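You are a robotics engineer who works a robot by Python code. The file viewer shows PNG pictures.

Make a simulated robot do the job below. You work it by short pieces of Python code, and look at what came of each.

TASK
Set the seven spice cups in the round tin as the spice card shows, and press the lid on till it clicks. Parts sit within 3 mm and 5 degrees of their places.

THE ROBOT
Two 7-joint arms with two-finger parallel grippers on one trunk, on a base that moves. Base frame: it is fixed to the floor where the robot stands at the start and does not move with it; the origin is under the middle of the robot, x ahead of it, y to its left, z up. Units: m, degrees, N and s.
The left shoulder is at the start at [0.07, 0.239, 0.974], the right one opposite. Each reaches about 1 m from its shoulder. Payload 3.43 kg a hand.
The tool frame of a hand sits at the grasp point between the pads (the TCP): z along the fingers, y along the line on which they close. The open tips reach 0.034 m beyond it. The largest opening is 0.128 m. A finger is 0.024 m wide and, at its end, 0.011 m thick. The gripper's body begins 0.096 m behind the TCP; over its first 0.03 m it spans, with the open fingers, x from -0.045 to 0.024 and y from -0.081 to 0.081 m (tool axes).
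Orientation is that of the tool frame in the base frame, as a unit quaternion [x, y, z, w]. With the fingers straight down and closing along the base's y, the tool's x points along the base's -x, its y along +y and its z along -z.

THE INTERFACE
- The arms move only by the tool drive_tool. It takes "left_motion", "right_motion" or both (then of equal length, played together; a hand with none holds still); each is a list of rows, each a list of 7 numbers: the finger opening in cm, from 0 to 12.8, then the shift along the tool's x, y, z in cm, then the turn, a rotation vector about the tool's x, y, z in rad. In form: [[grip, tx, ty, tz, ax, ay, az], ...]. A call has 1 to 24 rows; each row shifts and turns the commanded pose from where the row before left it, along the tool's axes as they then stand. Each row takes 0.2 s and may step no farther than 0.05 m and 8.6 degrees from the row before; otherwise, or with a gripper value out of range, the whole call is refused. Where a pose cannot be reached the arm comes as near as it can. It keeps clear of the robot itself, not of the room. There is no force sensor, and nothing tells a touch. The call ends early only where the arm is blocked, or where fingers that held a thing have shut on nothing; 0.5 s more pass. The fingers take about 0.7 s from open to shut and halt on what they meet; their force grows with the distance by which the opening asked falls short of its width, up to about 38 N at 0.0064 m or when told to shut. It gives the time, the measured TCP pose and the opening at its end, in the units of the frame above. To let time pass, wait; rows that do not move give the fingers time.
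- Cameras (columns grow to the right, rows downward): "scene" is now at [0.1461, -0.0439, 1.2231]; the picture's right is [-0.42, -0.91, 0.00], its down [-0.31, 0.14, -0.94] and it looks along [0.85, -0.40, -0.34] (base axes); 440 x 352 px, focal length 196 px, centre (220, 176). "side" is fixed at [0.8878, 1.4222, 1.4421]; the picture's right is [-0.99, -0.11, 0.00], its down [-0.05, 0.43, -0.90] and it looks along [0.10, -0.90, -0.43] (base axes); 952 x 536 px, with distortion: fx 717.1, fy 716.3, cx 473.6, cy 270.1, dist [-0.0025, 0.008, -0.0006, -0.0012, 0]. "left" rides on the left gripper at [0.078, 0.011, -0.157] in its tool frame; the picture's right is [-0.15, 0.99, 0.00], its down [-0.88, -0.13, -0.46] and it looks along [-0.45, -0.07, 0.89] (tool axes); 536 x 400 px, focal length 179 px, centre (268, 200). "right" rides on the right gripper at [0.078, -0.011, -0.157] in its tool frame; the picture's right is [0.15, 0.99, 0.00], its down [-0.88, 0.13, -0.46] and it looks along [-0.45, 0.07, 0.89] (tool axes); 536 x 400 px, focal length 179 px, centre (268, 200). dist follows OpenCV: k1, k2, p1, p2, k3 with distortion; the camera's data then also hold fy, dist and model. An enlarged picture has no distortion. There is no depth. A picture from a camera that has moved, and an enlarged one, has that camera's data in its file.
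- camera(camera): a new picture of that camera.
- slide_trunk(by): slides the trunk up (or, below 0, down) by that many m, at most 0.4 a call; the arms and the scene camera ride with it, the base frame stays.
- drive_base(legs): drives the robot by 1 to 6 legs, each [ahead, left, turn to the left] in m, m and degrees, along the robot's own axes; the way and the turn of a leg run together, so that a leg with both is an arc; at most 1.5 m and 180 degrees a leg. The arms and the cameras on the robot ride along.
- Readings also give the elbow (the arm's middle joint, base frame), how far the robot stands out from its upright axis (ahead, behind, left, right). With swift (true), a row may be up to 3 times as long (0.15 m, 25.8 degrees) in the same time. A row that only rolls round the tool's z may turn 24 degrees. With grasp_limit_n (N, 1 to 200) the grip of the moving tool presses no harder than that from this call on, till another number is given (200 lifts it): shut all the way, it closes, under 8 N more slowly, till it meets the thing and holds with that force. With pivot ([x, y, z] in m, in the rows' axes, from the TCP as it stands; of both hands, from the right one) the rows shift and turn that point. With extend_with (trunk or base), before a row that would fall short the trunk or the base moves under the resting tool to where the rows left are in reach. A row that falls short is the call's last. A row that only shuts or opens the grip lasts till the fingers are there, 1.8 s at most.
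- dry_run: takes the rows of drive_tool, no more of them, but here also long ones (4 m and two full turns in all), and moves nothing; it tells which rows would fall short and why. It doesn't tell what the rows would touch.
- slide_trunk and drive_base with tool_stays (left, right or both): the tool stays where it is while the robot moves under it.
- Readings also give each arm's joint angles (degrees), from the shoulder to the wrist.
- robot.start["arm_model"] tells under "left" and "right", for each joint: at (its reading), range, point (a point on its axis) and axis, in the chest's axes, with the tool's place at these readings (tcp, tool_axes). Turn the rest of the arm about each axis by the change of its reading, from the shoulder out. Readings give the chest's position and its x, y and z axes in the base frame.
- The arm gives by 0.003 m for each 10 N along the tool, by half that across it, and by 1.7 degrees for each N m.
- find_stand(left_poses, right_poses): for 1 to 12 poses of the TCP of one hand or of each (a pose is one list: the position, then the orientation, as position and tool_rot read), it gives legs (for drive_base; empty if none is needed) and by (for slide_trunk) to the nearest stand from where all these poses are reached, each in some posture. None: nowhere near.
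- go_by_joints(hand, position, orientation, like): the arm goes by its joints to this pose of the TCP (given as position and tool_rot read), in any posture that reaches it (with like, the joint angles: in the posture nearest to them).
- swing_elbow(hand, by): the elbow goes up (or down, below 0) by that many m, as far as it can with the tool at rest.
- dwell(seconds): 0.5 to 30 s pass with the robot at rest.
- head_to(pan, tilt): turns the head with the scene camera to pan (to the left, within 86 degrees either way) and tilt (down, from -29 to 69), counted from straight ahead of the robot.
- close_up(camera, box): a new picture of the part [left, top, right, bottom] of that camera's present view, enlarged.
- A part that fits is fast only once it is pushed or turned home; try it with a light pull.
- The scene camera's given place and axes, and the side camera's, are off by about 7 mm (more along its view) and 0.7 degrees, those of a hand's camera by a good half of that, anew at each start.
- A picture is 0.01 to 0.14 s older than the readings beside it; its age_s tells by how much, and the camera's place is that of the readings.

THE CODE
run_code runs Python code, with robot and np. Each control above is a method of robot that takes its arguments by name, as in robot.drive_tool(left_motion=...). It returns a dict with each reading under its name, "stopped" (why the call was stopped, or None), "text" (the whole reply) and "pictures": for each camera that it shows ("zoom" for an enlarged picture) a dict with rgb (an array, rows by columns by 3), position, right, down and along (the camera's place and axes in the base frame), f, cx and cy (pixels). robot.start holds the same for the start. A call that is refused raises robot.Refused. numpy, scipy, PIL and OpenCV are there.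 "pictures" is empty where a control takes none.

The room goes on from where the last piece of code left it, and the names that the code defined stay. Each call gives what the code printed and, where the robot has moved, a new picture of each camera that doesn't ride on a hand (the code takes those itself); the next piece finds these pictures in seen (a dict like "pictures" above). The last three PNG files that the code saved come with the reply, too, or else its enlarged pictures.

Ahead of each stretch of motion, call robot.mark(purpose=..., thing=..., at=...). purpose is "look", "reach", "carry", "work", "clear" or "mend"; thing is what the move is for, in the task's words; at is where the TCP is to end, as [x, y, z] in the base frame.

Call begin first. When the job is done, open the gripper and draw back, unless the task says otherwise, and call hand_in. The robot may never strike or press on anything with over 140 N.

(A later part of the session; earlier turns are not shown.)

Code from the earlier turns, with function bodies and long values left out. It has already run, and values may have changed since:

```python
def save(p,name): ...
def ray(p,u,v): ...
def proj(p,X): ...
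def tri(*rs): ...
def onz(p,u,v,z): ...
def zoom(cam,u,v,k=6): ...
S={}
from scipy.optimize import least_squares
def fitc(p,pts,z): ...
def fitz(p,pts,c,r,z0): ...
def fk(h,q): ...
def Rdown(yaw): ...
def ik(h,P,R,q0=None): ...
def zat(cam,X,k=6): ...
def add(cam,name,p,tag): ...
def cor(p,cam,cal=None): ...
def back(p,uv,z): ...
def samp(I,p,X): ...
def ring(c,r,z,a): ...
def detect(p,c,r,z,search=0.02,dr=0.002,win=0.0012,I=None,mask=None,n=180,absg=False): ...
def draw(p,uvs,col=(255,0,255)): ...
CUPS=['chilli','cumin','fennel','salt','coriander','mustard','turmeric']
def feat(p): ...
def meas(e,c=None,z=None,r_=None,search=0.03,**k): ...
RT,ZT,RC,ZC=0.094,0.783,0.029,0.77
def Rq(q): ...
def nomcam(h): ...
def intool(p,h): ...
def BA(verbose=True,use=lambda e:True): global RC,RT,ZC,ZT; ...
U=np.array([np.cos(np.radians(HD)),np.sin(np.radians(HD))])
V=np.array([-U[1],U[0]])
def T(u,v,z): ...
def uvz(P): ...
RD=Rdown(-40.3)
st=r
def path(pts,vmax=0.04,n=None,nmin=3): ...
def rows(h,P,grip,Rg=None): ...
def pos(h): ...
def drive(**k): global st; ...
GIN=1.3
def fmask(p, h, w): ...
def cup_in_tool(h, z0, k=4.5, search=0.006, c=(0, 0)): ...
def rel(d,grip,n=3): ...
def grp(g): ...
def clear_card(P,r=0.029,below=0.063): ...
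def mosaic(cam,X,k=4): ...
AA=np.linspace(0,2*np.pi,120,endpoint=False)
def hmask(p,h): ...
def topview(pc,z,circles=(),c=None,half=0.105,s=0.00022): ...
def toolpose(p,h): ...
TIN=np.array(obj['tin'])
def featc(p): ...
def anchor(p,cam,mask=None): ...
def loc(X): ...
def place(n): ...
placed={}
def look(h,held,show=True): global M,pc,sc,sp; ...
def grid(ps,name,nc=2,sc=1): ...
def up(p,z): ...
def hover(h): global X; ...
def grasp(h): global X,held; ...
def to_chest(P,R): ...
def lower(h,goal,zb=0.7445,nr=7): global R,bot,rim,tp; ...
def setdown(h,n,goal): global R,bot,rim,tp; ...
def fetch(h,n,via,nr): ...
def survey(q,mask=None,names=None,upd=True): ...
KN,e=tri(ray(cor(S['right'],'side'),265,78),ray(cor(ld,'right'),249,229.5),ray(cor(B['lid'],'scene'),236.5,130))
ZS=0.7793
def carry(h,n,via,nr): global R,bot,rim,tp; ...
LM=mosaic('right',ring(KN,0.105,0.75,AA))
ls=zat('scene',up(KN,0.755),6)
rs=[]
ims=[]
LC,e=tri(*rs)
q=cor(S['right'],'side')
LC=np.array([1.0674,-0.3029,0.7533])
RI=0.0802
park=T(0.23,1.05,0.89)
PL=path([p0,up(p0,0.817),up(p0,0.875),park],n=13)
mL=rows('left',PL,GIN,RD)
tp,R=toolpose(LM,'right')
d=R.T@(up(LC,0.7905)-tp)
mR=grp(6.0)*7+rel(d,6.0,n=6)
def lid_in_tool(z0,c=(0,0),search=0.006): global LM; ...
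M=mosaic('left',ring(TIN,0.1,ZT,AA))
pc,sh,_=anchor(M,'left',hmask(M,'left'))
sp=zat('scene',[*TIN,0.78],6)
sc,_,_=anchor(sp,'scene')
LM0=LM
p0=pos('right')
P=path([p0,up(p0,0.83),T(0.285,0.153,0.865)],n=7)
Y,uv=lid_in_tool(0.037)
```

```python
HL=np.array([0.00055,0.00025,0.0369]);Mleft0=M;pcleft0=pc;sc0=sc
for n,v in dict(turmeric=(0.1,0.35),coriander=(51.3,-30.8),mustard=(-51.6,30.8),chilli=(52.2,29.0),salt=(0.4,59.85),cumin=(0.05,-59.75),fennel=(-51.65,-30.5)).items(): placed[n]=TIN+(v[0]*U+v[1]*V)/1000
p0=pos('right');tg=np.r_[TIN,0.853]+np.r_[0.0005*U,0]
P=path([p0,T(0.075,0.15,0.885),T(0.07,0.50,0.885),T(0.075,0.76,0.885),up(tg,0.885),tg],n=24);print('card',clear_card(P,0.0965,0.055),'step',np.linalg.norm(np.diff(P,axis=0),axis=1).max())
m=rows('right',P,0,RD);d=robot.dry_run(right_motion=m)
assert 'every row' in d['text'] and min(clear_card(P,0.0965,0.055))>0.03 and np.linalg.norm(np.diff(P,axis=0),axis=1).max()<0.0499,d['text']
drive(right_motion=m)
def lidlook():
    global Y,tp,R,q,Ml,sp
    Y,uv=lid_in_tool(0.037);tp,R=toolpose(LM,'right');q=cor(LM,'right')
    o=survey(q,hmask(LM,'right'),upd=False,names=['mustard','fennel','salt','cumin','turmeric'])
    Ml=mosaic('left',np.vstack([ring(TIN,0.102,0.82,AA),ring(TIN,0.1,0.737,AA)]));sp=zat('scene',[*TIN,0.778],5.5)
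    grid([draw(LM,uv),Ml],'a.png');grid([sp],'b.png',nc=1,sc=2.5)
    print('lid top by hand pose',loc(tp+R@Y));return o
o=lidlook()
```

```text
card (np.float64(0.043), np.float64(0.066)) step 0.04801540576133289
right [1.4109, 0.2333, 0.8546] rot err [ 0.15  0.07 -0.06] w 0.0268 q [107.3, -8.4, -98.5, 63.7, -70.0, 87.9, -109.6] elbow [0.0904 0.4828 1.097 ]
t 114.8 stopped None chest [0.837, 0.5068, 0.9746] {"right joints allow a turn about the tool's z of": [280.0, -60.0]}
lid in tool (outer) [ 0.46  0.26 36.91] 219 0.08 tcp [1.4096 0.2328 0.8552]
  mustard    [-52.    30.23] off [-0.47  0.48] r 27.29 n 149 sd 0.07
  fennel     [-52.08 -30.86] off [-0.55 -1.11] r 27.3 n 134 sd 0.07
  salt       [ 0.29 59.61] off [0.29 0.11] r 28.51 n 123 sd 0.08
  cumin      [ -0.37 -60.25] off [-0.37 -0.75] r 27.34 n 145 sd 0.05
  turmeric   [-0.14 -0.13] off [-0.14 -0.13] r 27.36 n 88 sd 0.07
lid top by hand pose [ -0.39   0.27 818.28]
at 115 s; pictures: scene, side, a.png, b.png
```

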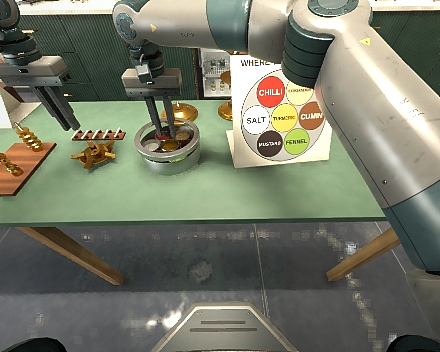

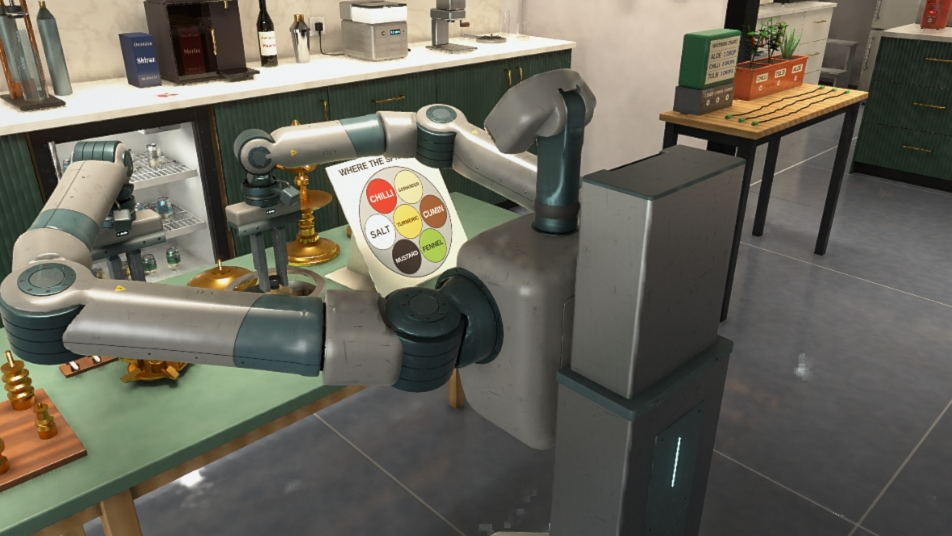

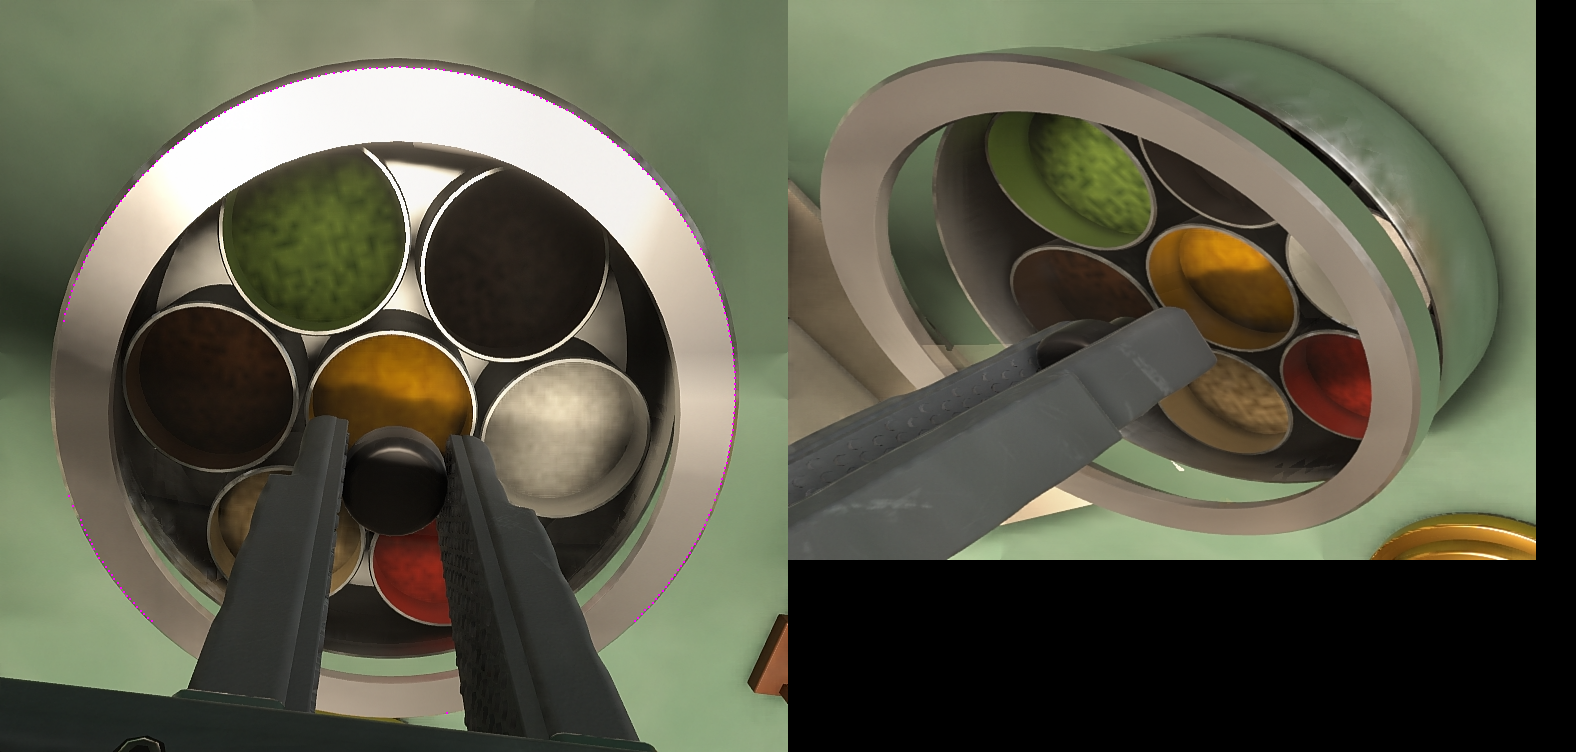

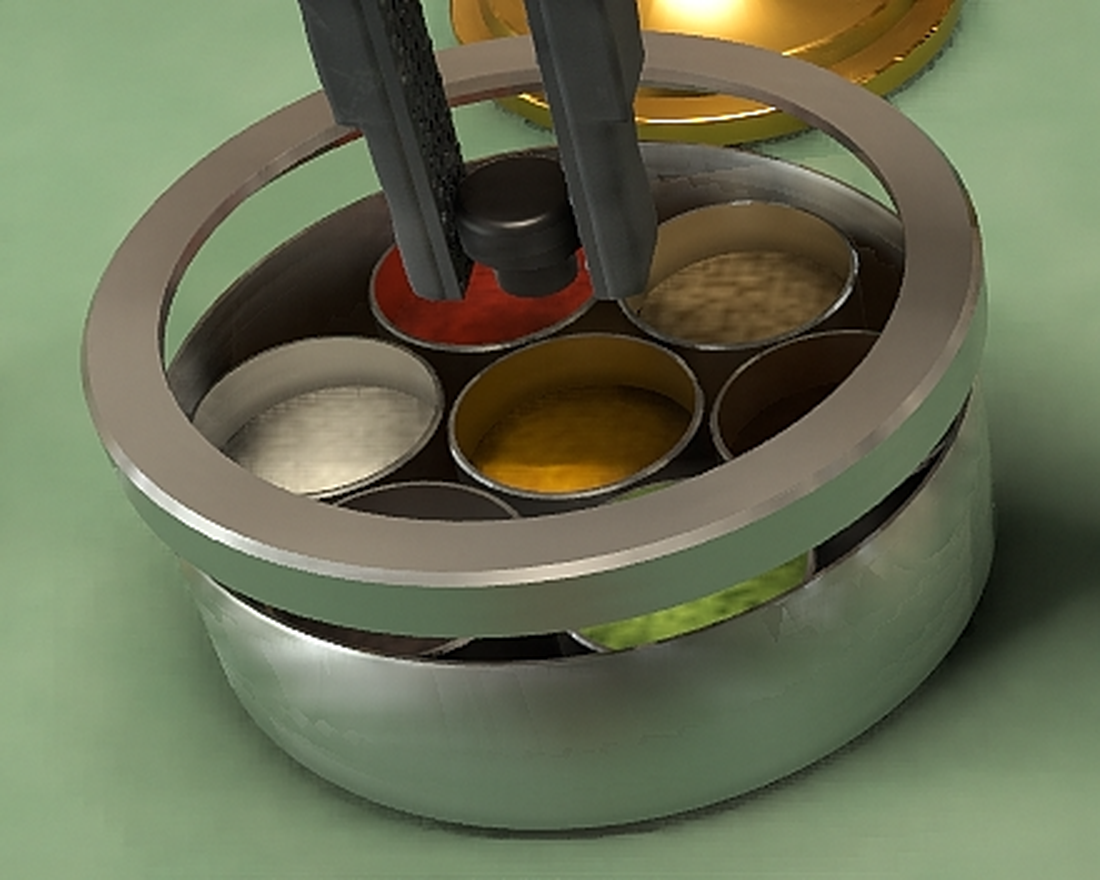

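```python
def lidfit(o):
    ns=[n for n in o];A=np.array([o[n] for n in ns]);Bq=np.array([placed[n] for n in ns]);c=q['position']
    f=lambda d:((c[:2]+d[:2]+(A-c[:2])*(c[2]+d[2]-ZS)/(c[2]-ZS))-Bq).ravel()
    s=least_squares(f,np.zeros(3),x_scale=0.001);L=tp+R@Y+s.x;print('lid top by cups',loc(L),'res',np.round(np.abs(s.fun).max()*1000,2))
    # second opinion: head and left cameras, anchored on the cups
    rs=[]
    for p,cam,names in((sp,'scene',['salt','coriander','turmeric','chilli','cumin']),(Ml,'left',['fennel','turmeric','chilli','cumin'])):
        import io,contextlib
        k=cor(p,cam)
        with contextlib.redirect_stdout(io.StringIO()): oo=survey(k,names=names,upd=False)
        k['position']=k['position']+np.r_[np.median([placed[n]-oo[n] for n in oo],axis=0),0]
        x,uv,s_=detect(k,L[:2],RI,L[2],search=0.004,dr=0.0005,I=-np.log(p['rgb'][...,2].astype(np.float32)+25),n=360)
        print('  ',cam,'ring at that z',loc(x),len(uv),round(s_*1000,2))
    return L
L=lidfit(o)
drive(right_motion=[[0,0,-0.04,0.15,0,0,0],[0,0,0,0.45,0,0,0],[0,0,0,0.5,0,0,0],[0,0,0,0.45,0,0,0],[0,0,0,0.4,0,0,0],[0,0,0,0.35,0,0,0],[0,0,0,0.2,0,0,0]])
o=lidlook();L=lidfit(o)
```

```text
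lid top by cups [  0.01   0.72 817.94] res 0.2
   scene ring at that z [ 1.44  1.11 80.13] 274 0.15
   left ring at that z [ 0.58 -0.54 81.04] 274 0.18
right [1.41, 0.2323, 0.8317] rot err [ 0.04  0.11 -0.06] w 0.0268 q [105.5, -8.2, -99.4, 64.8, -71.4, 86.1, -109.0] elbow [0.093  0.4817 1.0809]
t 116.4 stopped None chest [0.8369, 0.5068, 0.9747] {"right joints allow a turn about the tool's z of": [290.0, -60.0]}
lid in tool (outer) [ 0.45  0.26 36.94] 226 0.08 tcp [1.4096 0.2325 0.8305]
  mustard    [-52.41  30.09] off [-0.88  0.34] r 27.22 n 134 sd 0.06
  fennel     [-52.35 -30.81] off [-0.82 -1.06] r 27.22 n 131 sd 0.05
  salt       [-0.94 59.37] off [-0.94 -0.13] r 27.92 n 84 sd 0.09
  cumin      [ -0.72 -59.99] off [-0.72 -0.49] r 27.28 n 100 sd 0.08
  turmeric   [-0.72 -0.05] off [-0.72 -0.05] r 27.24 n 73 sd 0.05
lid top by hand pose [ -0.27   0.09 793.61]
lid top by cups [  0.45   0.48 794.29] res 0.36
   scene ring at that z [ 0.75  0.43 80.07] 314 0.16
   left ring at that z [ 0.53 -0.08 80.77] 294 0.18
at 116 s; pictures: scene, side, a.png, b.png
```

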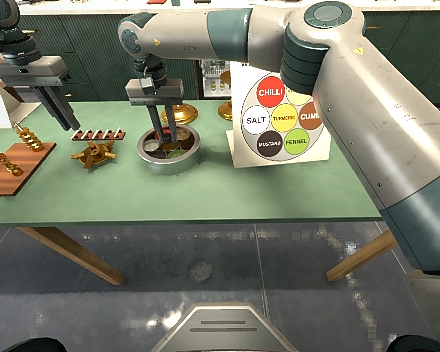

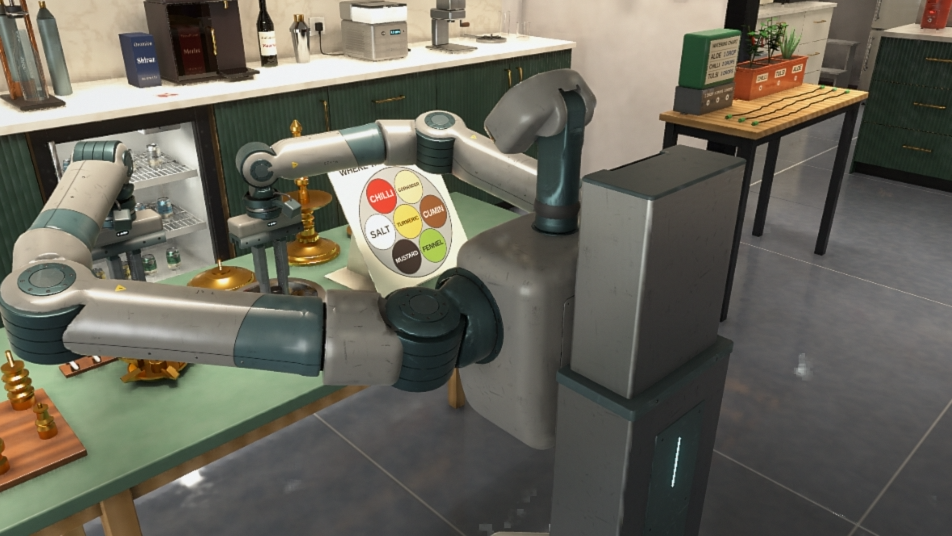

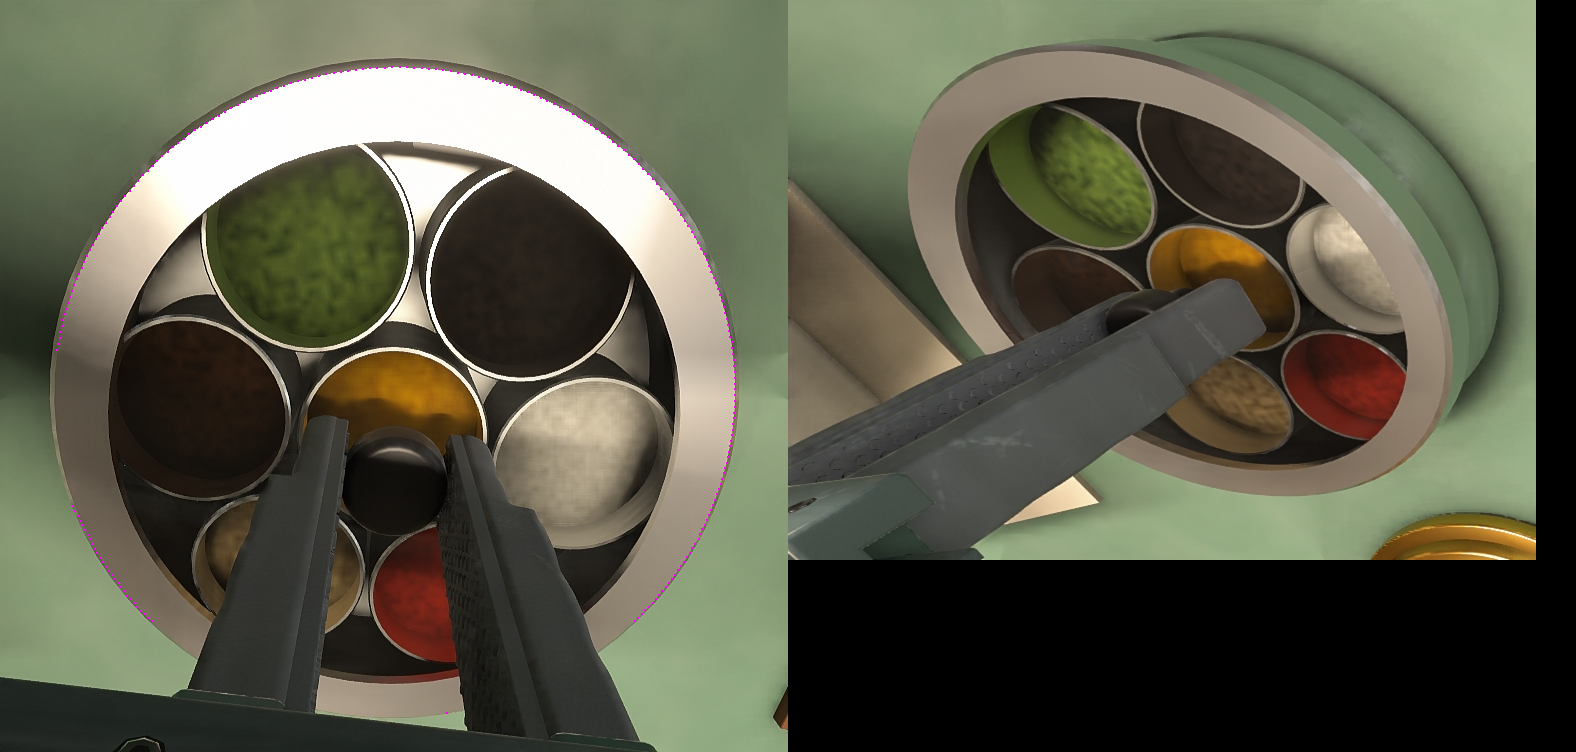

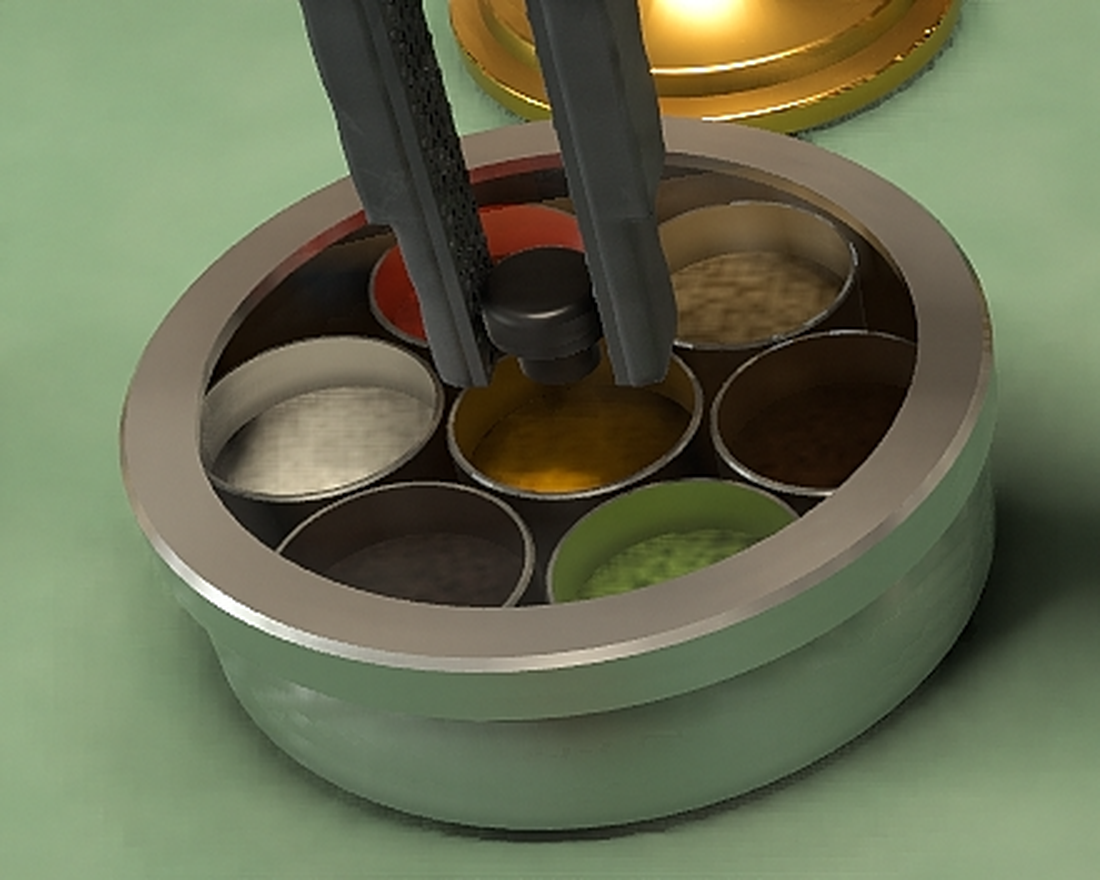

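```python
sp_on=sp;Ml_on=Ml;L_on=L
robot.mark(purpose='work',thing='lid',at=[*map(float,TIN),0.829])
drive(right_motion=[[0,0,0,dz,0,0,0] for dz in (0.2,0.3,0.3,0.25,0.15,0,0)])
o=lidlook();L=lidfit(o)
```

```text
right [1.4104, 0.2326, 0.8311] rot err [-0.08 -0.22 -0.06] w 0.0268 q [105.1, -8.4, -99.5, 64.3, -71.7, 86.1, -109.2] elbow [0.0926 0.4803 1.0784]
t 117.9 stopped None chest [0.8338, 0.5071, 0.974] {"right joints allow a turn about the tool's z of": [290.0, -60.0]}
lid in tool (outer) [ 0.54  0.25 36.99] 225 0.09 tcp [1.4094 0.2319 0.8294]
  mustard    [-52.12  30.14] off [-0.59  0.39] r 27.24 n 132 sd 0.06
  fennel     [-52.29 -30.79] off [-0.76 -1.04] r 27.24 n 131 sd 0.05
  salt       [-0.5  59.22] off [-0.5  -0.28] r 27.95 n 79 sd 0.07
  cumin      [ -0.79 -60.12] off [-0.79 -0.62] r 27.25 n 96 sd 0.06
  turmeric   [-0.41 -0.21] off [-0.41 -0.21] r 27.33 n 73 sd 0.07
lid top by hand pose [ -0.08  -0.54 792.36]
lid top by cups [  0.44  -0.08 792.98] res 0.2
   scene ring at that z [ 0.94  0.   80.06] 317 0.16
   left ring at that z [ 0.53 -0.59 80.04] 292 0.17
at 118 s; pictures: scene, side, a.png, b.png
```

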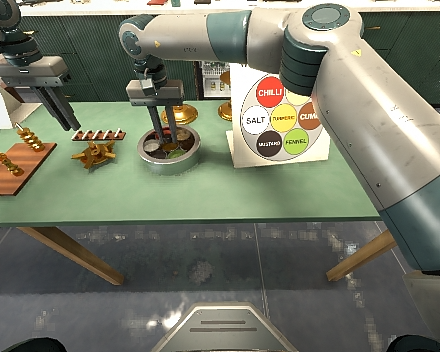

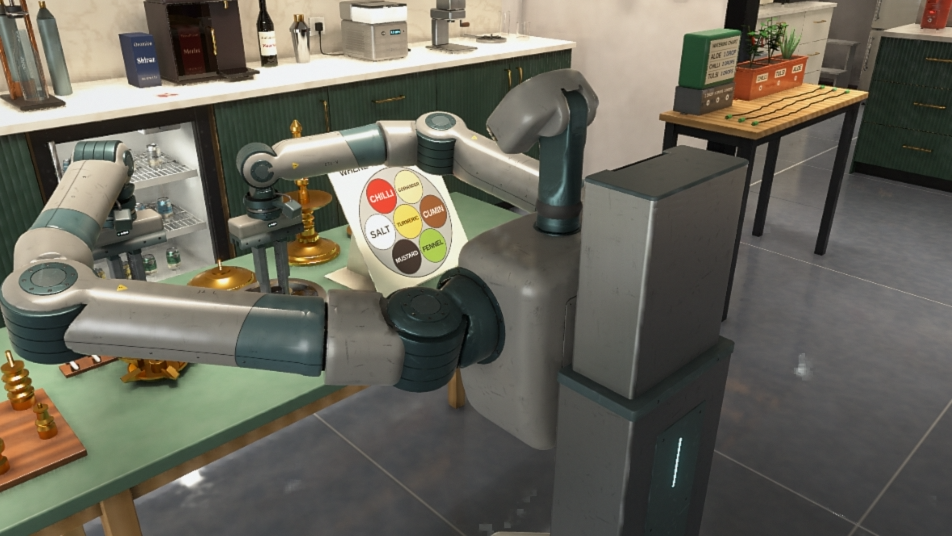

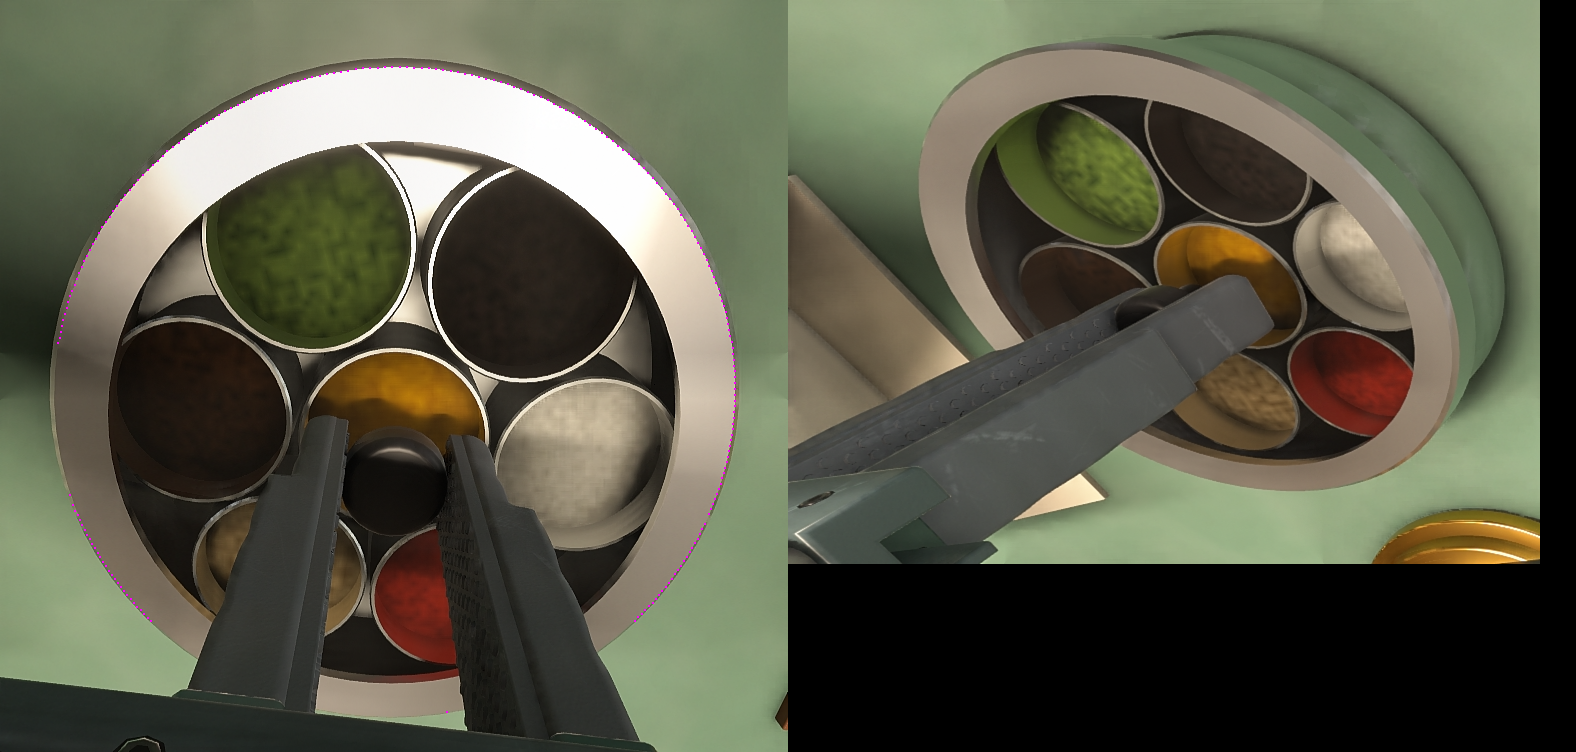

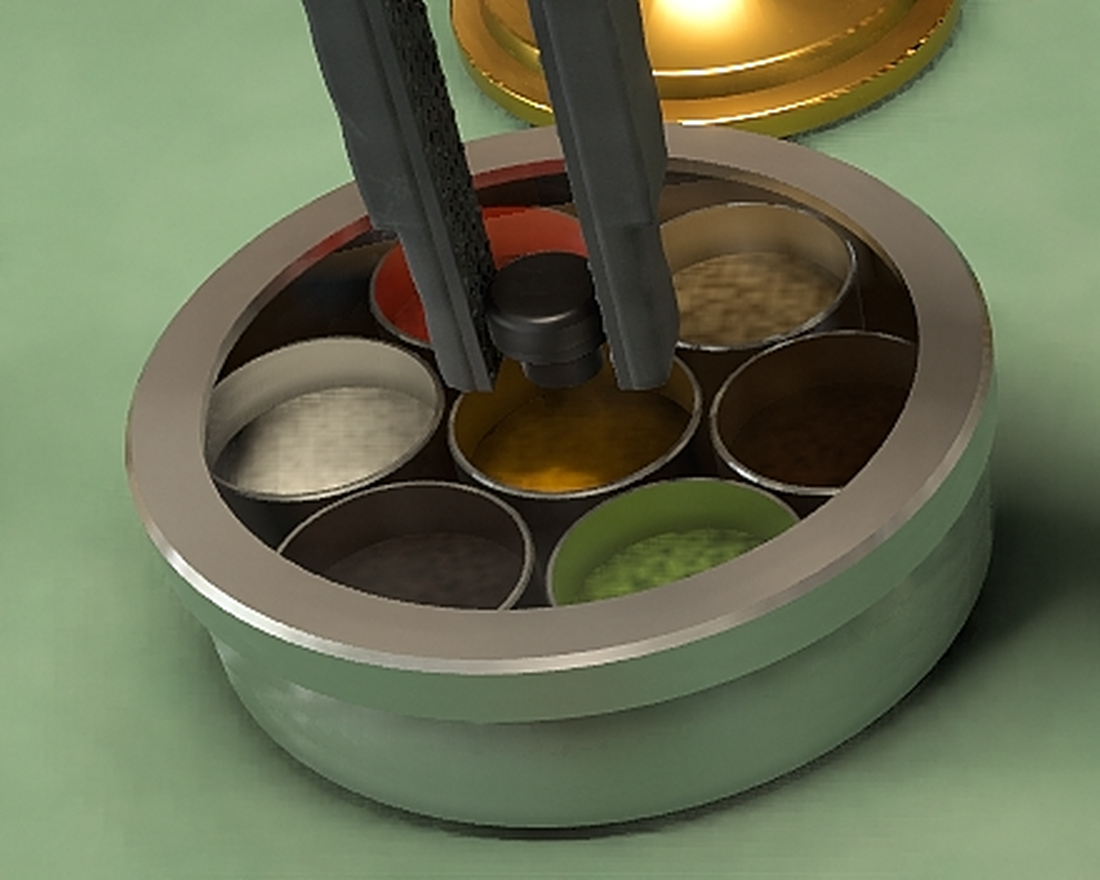

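```python
sp_pr=sp;Ml_pr=Ml;L_pr=L;tp_pr=tp.copy();LM_pr=LM
robot.mark(purpose='work',thing='lid',at=[*map(float,TIN),0.833])
drive(right_motion=[[0,0,0,-0.3,0,0,0]]*2)
t1,_=toolpose(robot.camera(camera='right')['pictures']['right'],'right');print('rise',(t1-tp_pr)*1000)
if t1[2]-tp_pr[2]<0.002:
    drive(right_motion=[[0,0,0,dz,0,0,0] for dz in (-0.3,-0.3,-0.2,-0.1)])
o=lidlook();L=lidfit(o);print('rise',(tp-tp_pr)*1000)
```

```text
right [1.4104, 0.2326, 0.8311] rot err [-0.04 -0.11 -0.06] w 0.0268 q [105.2, -8.3, -99.4, 64.6, -71.6, 86.1, -109.0] elbow [0.0966 0.4813 1.0805]
t 118.6 stopped None chest [0.8354, 0.5071, 0.9755] {"right joints allow a turn about the tool's z of": [290.0, -60.0]}
rise [-0.041   0.0297  0.0744]
right [1.4106, 0.2327, 0.8311] rot err [ 0.11 -0.04 -0.17] w 0.0268 q [105.4, -8.1, -99.3, 64.9, -71.6, 86.2, -108.8] elbow [0.0907 0.4835 1.0812]
t 119.6 stopped None chest [0.8363, 0.5051, 0.9746] {"right joints allow a turn about the tool's z of": [290.0, -60.0]}
lid in tool (outer) [ 0.45  0.26 36.94] 226 0.08 tcp [1.41   0.2311 0.8305]
  mustard    [-51.18  30.07] off [0.35 0.32] r 27.39 n 134 sd 0.08
  fennel     [-51.25 -31.21] off [ 0.28 -1.46] r 27.4 n 131 sd 0.05
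  salt       [ 1.21 59.58] off [1.21 0.08] r 28.58 n 79 sd 0.05
  cumin      [  0.63 -60.64] off [ 0.63 -1.14] r 27.42 n 99 sd 0.06
  turmeric   [ 0.87 -0.35] off [ 0.87 -0.35] r 27.47 n 73 sd 0.07
lid top by hand pose [  0.84  -0.75 793.6 ]
lid top by cups [  0.48  -0.02 792.68] res 0.17
   scene ring at that z [ 1.3   0.21 80.12] 310 0.15
   left ring at that z [ 0.49 -0.88 80.08] 294 0.17
rise [ 0.6129 -0.7174  1.1855]
at 120 s; pictures: scene, side, a.png, b.png
```

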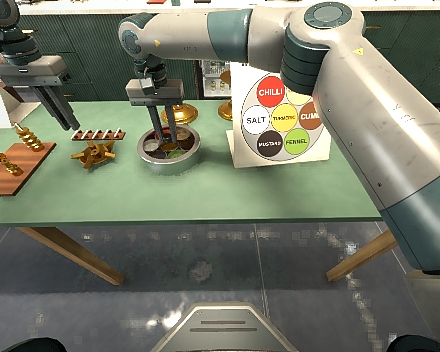

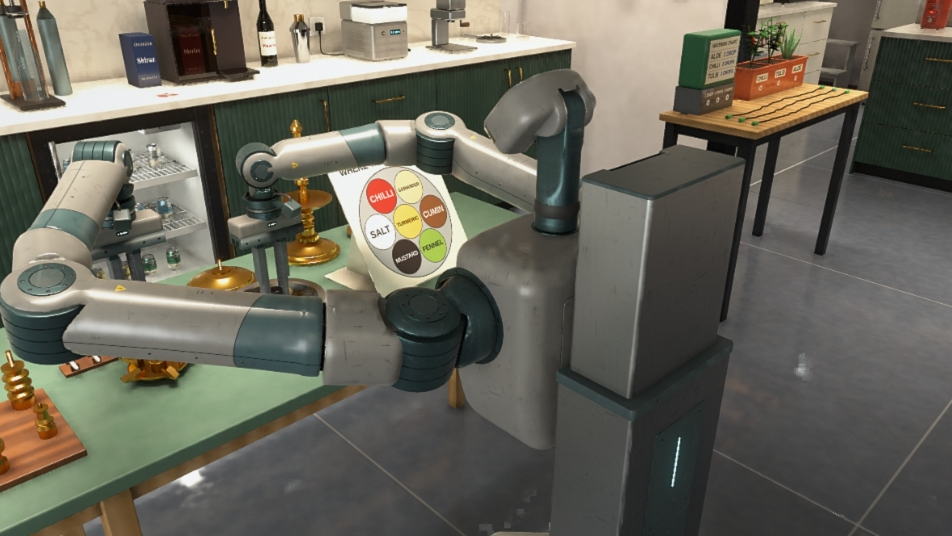

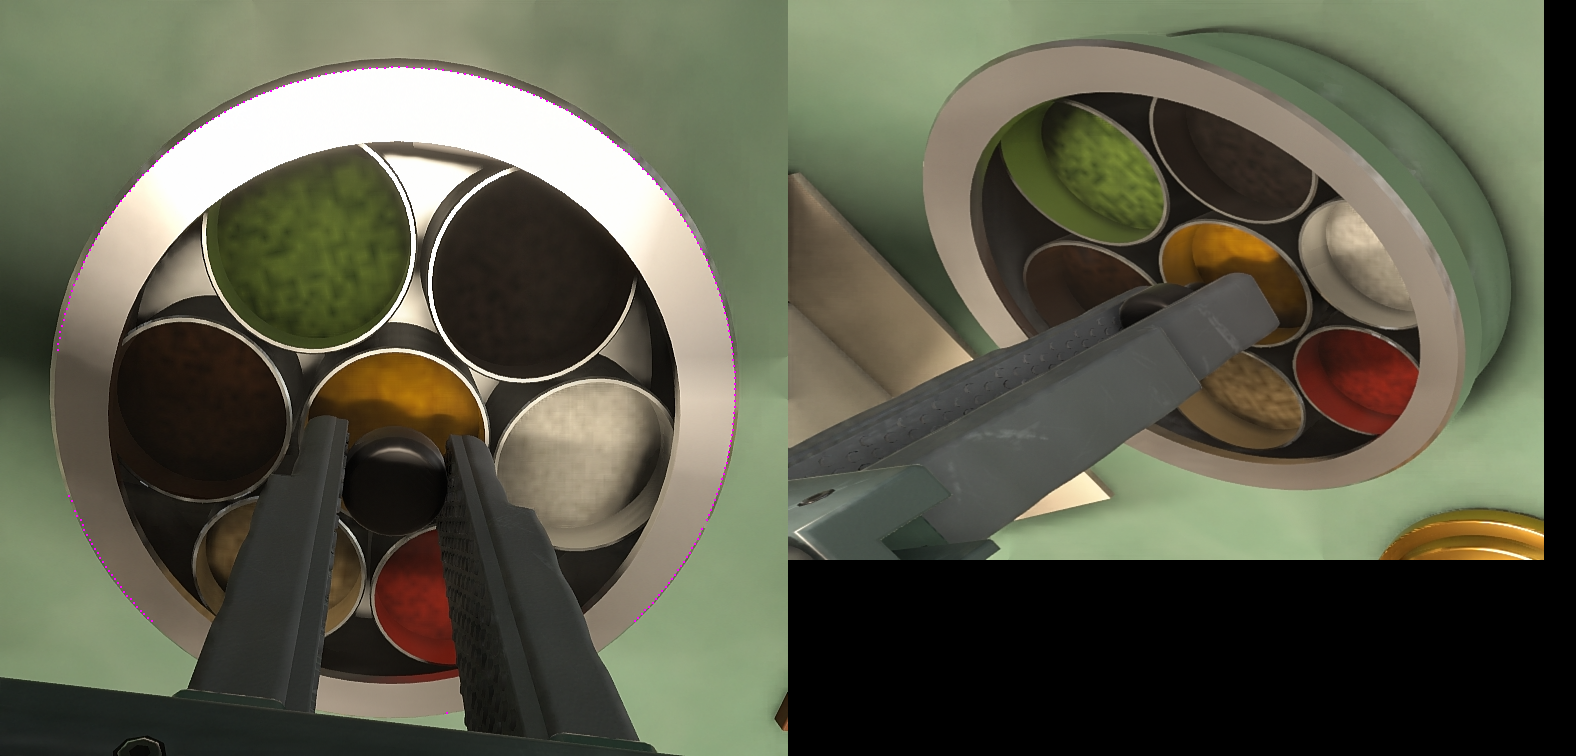

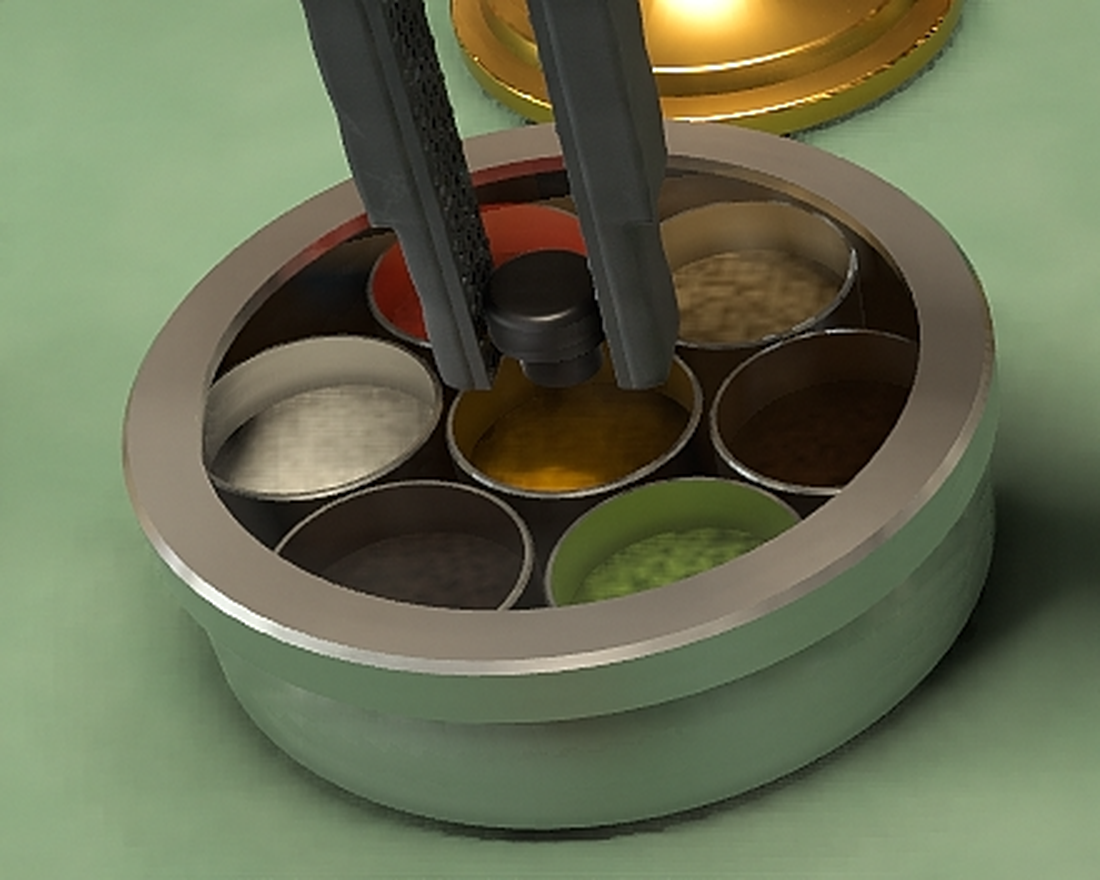

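```python
drive(right_motion=[[0,0,0,dz,0,0,0] for dz in (-0.15,-0.15)])
o=lidlook();L=lidfit(o);print('rise',(tp-tp_pr)*1000)
```

```text
right [1.4114, 0.2334, 0.8325] rot err [ 0.11 -0.04 -0.17] w 0.0268 q [105.5, -8.3, -99.2, 64.7, -71.5, 86.4, -108.8] elbow [0.0952 0.4806 1.0809]
t 120.5 stopped None chest [0.8368, 0.5052, 0.9748] {"right joints allow a turn about the tool's z of": [280.0, -60.0]}
lid in tool (outer) [ 0.46  0.27 36.94] 224 0.08 tcp [1.4102 0.2341 0.8328]
  mustard    [-52.86  32.88] off [-1.33  3.13] r 27.69 n 134 sd 0.08
  fennel     [-52.83 -29.08] off [-1.3   0.67] r 27.72 n 131 sd 0.05
  salt       [-0.55 62.64] off [-0.55  3.14] r 28.37 n 82 sd 0.09
  cumin      [ -0.34 -58.74] off [-0.34  0.76] r 27.7 n 98 sd 0.06
  turmeric   [-0.23  2.21] off [-0.23  2.21] r 27.75 n 72 sd 0.05
lid top by hand pose [ -1.01   1.66 795.83]
lid top by cups [  0.54   0.02 793.04] res 0.37
   scene ring at that z [ 0.76  0.04 80.55] 315 0.15
   left ring at that z [ 0.53 -0.52 80.83] 296 0.19
rise [0.8021 2.2735 3.4183]
at 121 s; pictures: scene, side, a.png, b.png
```

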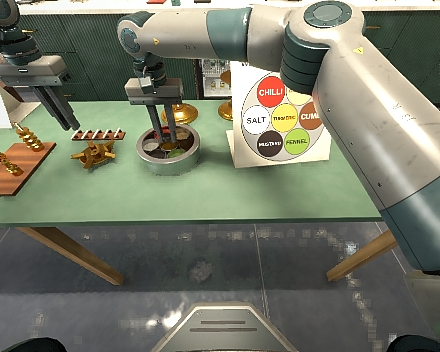

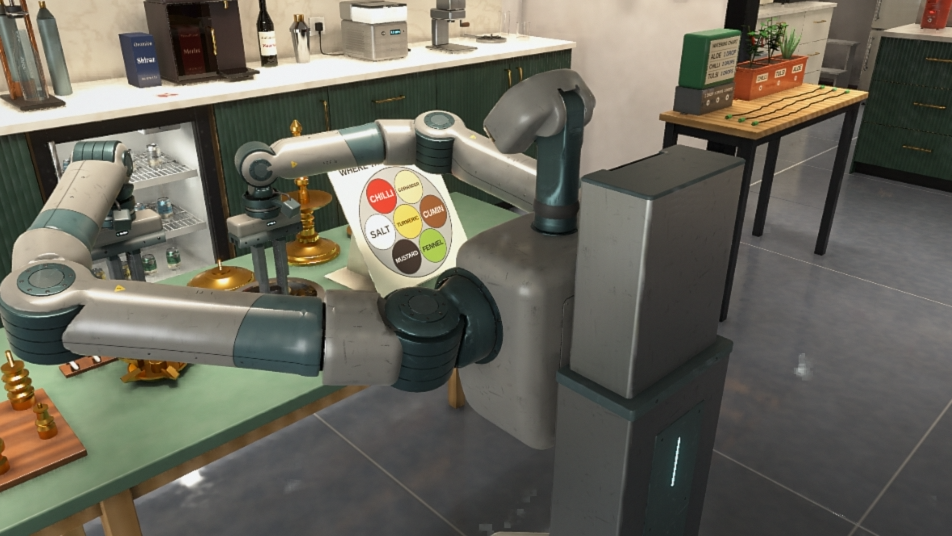

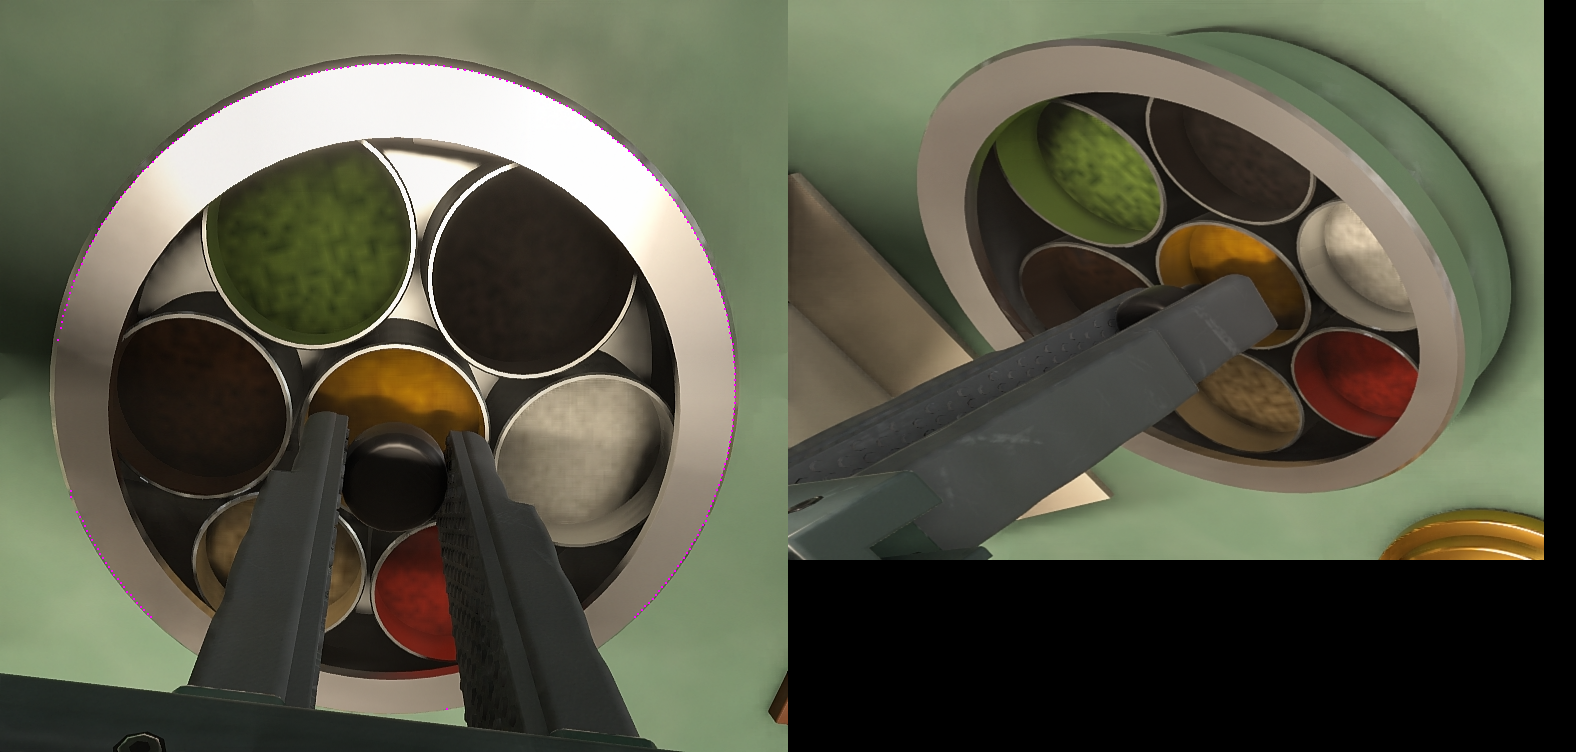

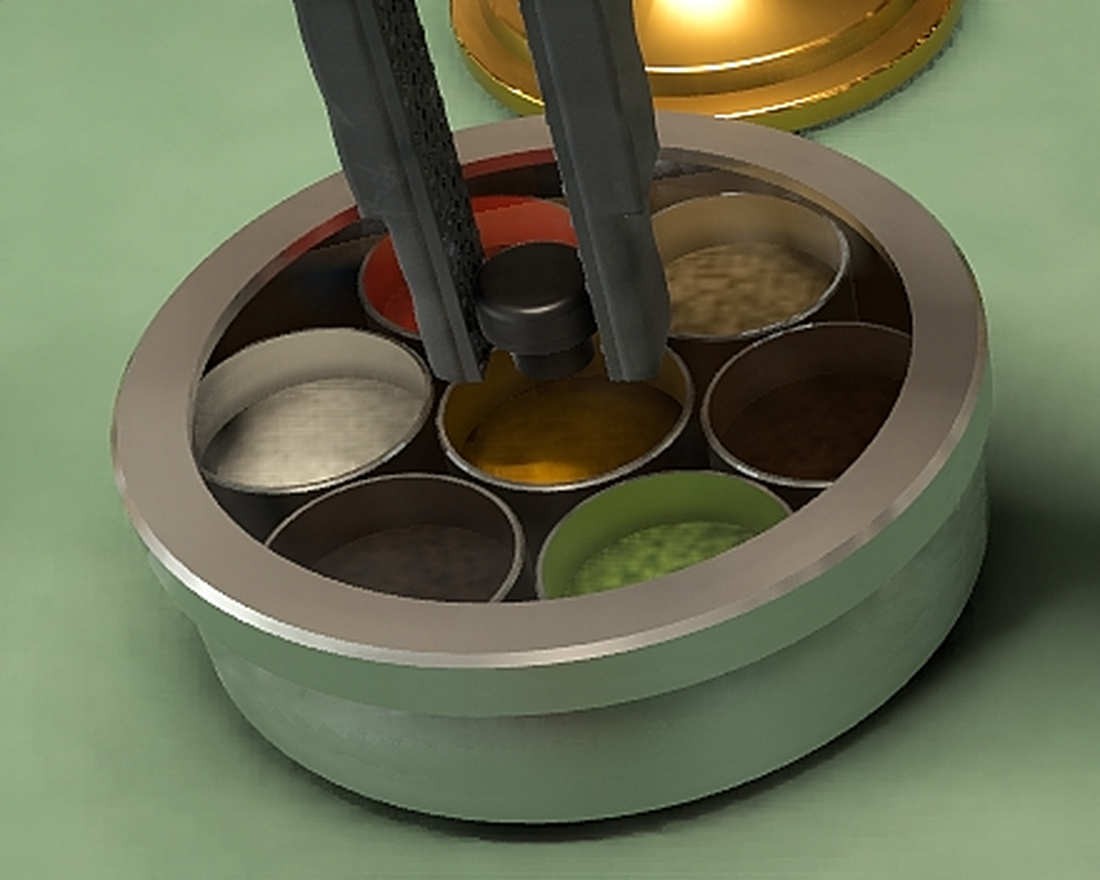

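```python
robot.mark(purpose='work',thing='lid',at=[*map(float,TIN),0.830])
drive(right_motion=[[0,0,-0.03,0.2,0,0,0],[0,0,-0.03,0.2,0,0,0],[0,0,0,0.2,0,0,0],[0,0,0,0.15,0,0,0]])
t1,_=toolpose(robot.camera(camera='right')['pictures']['right'],'right');print('over seat',(t1-tp_pr)*1000)
assert t1[2]-tp_pr[2]<0.0016
p0=pos('right');tg=T(0.11,0.60,0.94)
P=path([p0,up(p0,0.86),up(p0,0.92),tg],n=10);print(clear_card(P,0.085,0.035))
assert min(clear_card(P,0.085,0.035))>0.03
g=[6.0]*3+[12.8]*7
mR=grp(6.0)+rows('right',P,g,RD);mL=grp(GIN)*4+grp(12.8)*7
robot.mark(purpose='clear',thing='lid',at=tg.tolist())
drive(right_motion=mR,left_motion=mL)
sp=zat('scene',[*TIN,0.775],5.5);k=cor(sp,'scene')
x,uv,s_=detect(k,TIN,RI,0.7933,search=0.006,dr=0.0005,I=-np.log(sp['rgb'][...,2].astype(np.float32)+25),n=360);print('lid ring',loc(x),len(uv),s_)
k['position']=k['position']+np.r_[TIN+0.0005*U-x[:2],0];survey(k,upd=False)
grid([sp,zoom('scene',285,110,2.6)],'a.png',sc=2)
```

```text
right [1.4104, 0.2332, 0.8303] rot err [ 0.    0.   -0.17] w 0.0268 q [105.3, -8.2, -99.3, 64.9, -71.7, 86.2, -108.8] elbow [0.0945 0.4849 1.082 ]
t 121.5 stopped None chest [0.8361, 0.5054, 0.975] {"right joints allow a turn about the tool's z of": [290.0, -60.0]}
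over seat [ 0.0901  0.9956 -0.3045]
(np.float64(0.04), np.float64(0.102))
left [1.5683, 0.4386, 0.8871] rot err [ 0.28 -0.23  0.05] w 0.1276 q [105.5, 57.9, -89.3, 92.0, 98.9, -103.0, 35.2] elbow [-0.057   1.2154  1.0444]
right [1.1878, 0.1681, 0.9379] rot err [ 0.14 -0.29 -0.06] w 0.1275 q [118.2, 21.3, -92.9, 108.4, -63.1, 88.9, -93.8] elbow [0.0476 0.2633 1.1679]
t 125.0 stopped None chest [0.8364, 0.5059, 0.9742] {"left joints allow a turn about the tool's z of": [200.0, -140.0], "right joints allow a turn about the tool's z of": [310.0, -80.0]}
lid ring [-0.14  0.85 79.96] 316 0.00018442896535566958
  turmeric   [0.41 0.58] off [0.41 0.58] r 26.84 n 133 sd 0.17
  coriander  [ 50.29 -30.72] off [-1.24 -0.97] r 27.35 n 83 sd 0.18
  mustard    [-51.56  30.7 ] off [-0.03  0.95] r 27.34 n 105 sd 0.13
  chilli     [51.75 28.77] off [ 0.22 -0.98] r 27.17 n 89 sd 0.19
  salt       [-0.24 59.57] off [-0.24  0.07] r 28.89 n 115 sd 0.17
  cumin      [  0.07 -59.65] off [ 0.07 -0.15] r 27.25 n 112 sd 0.13
  fennel     [-51.7  -30.42] off [-0.17 -0.67] r 27.4 n 90 sd 0.12
at 125 s; pictures: scene, side, a.png
```

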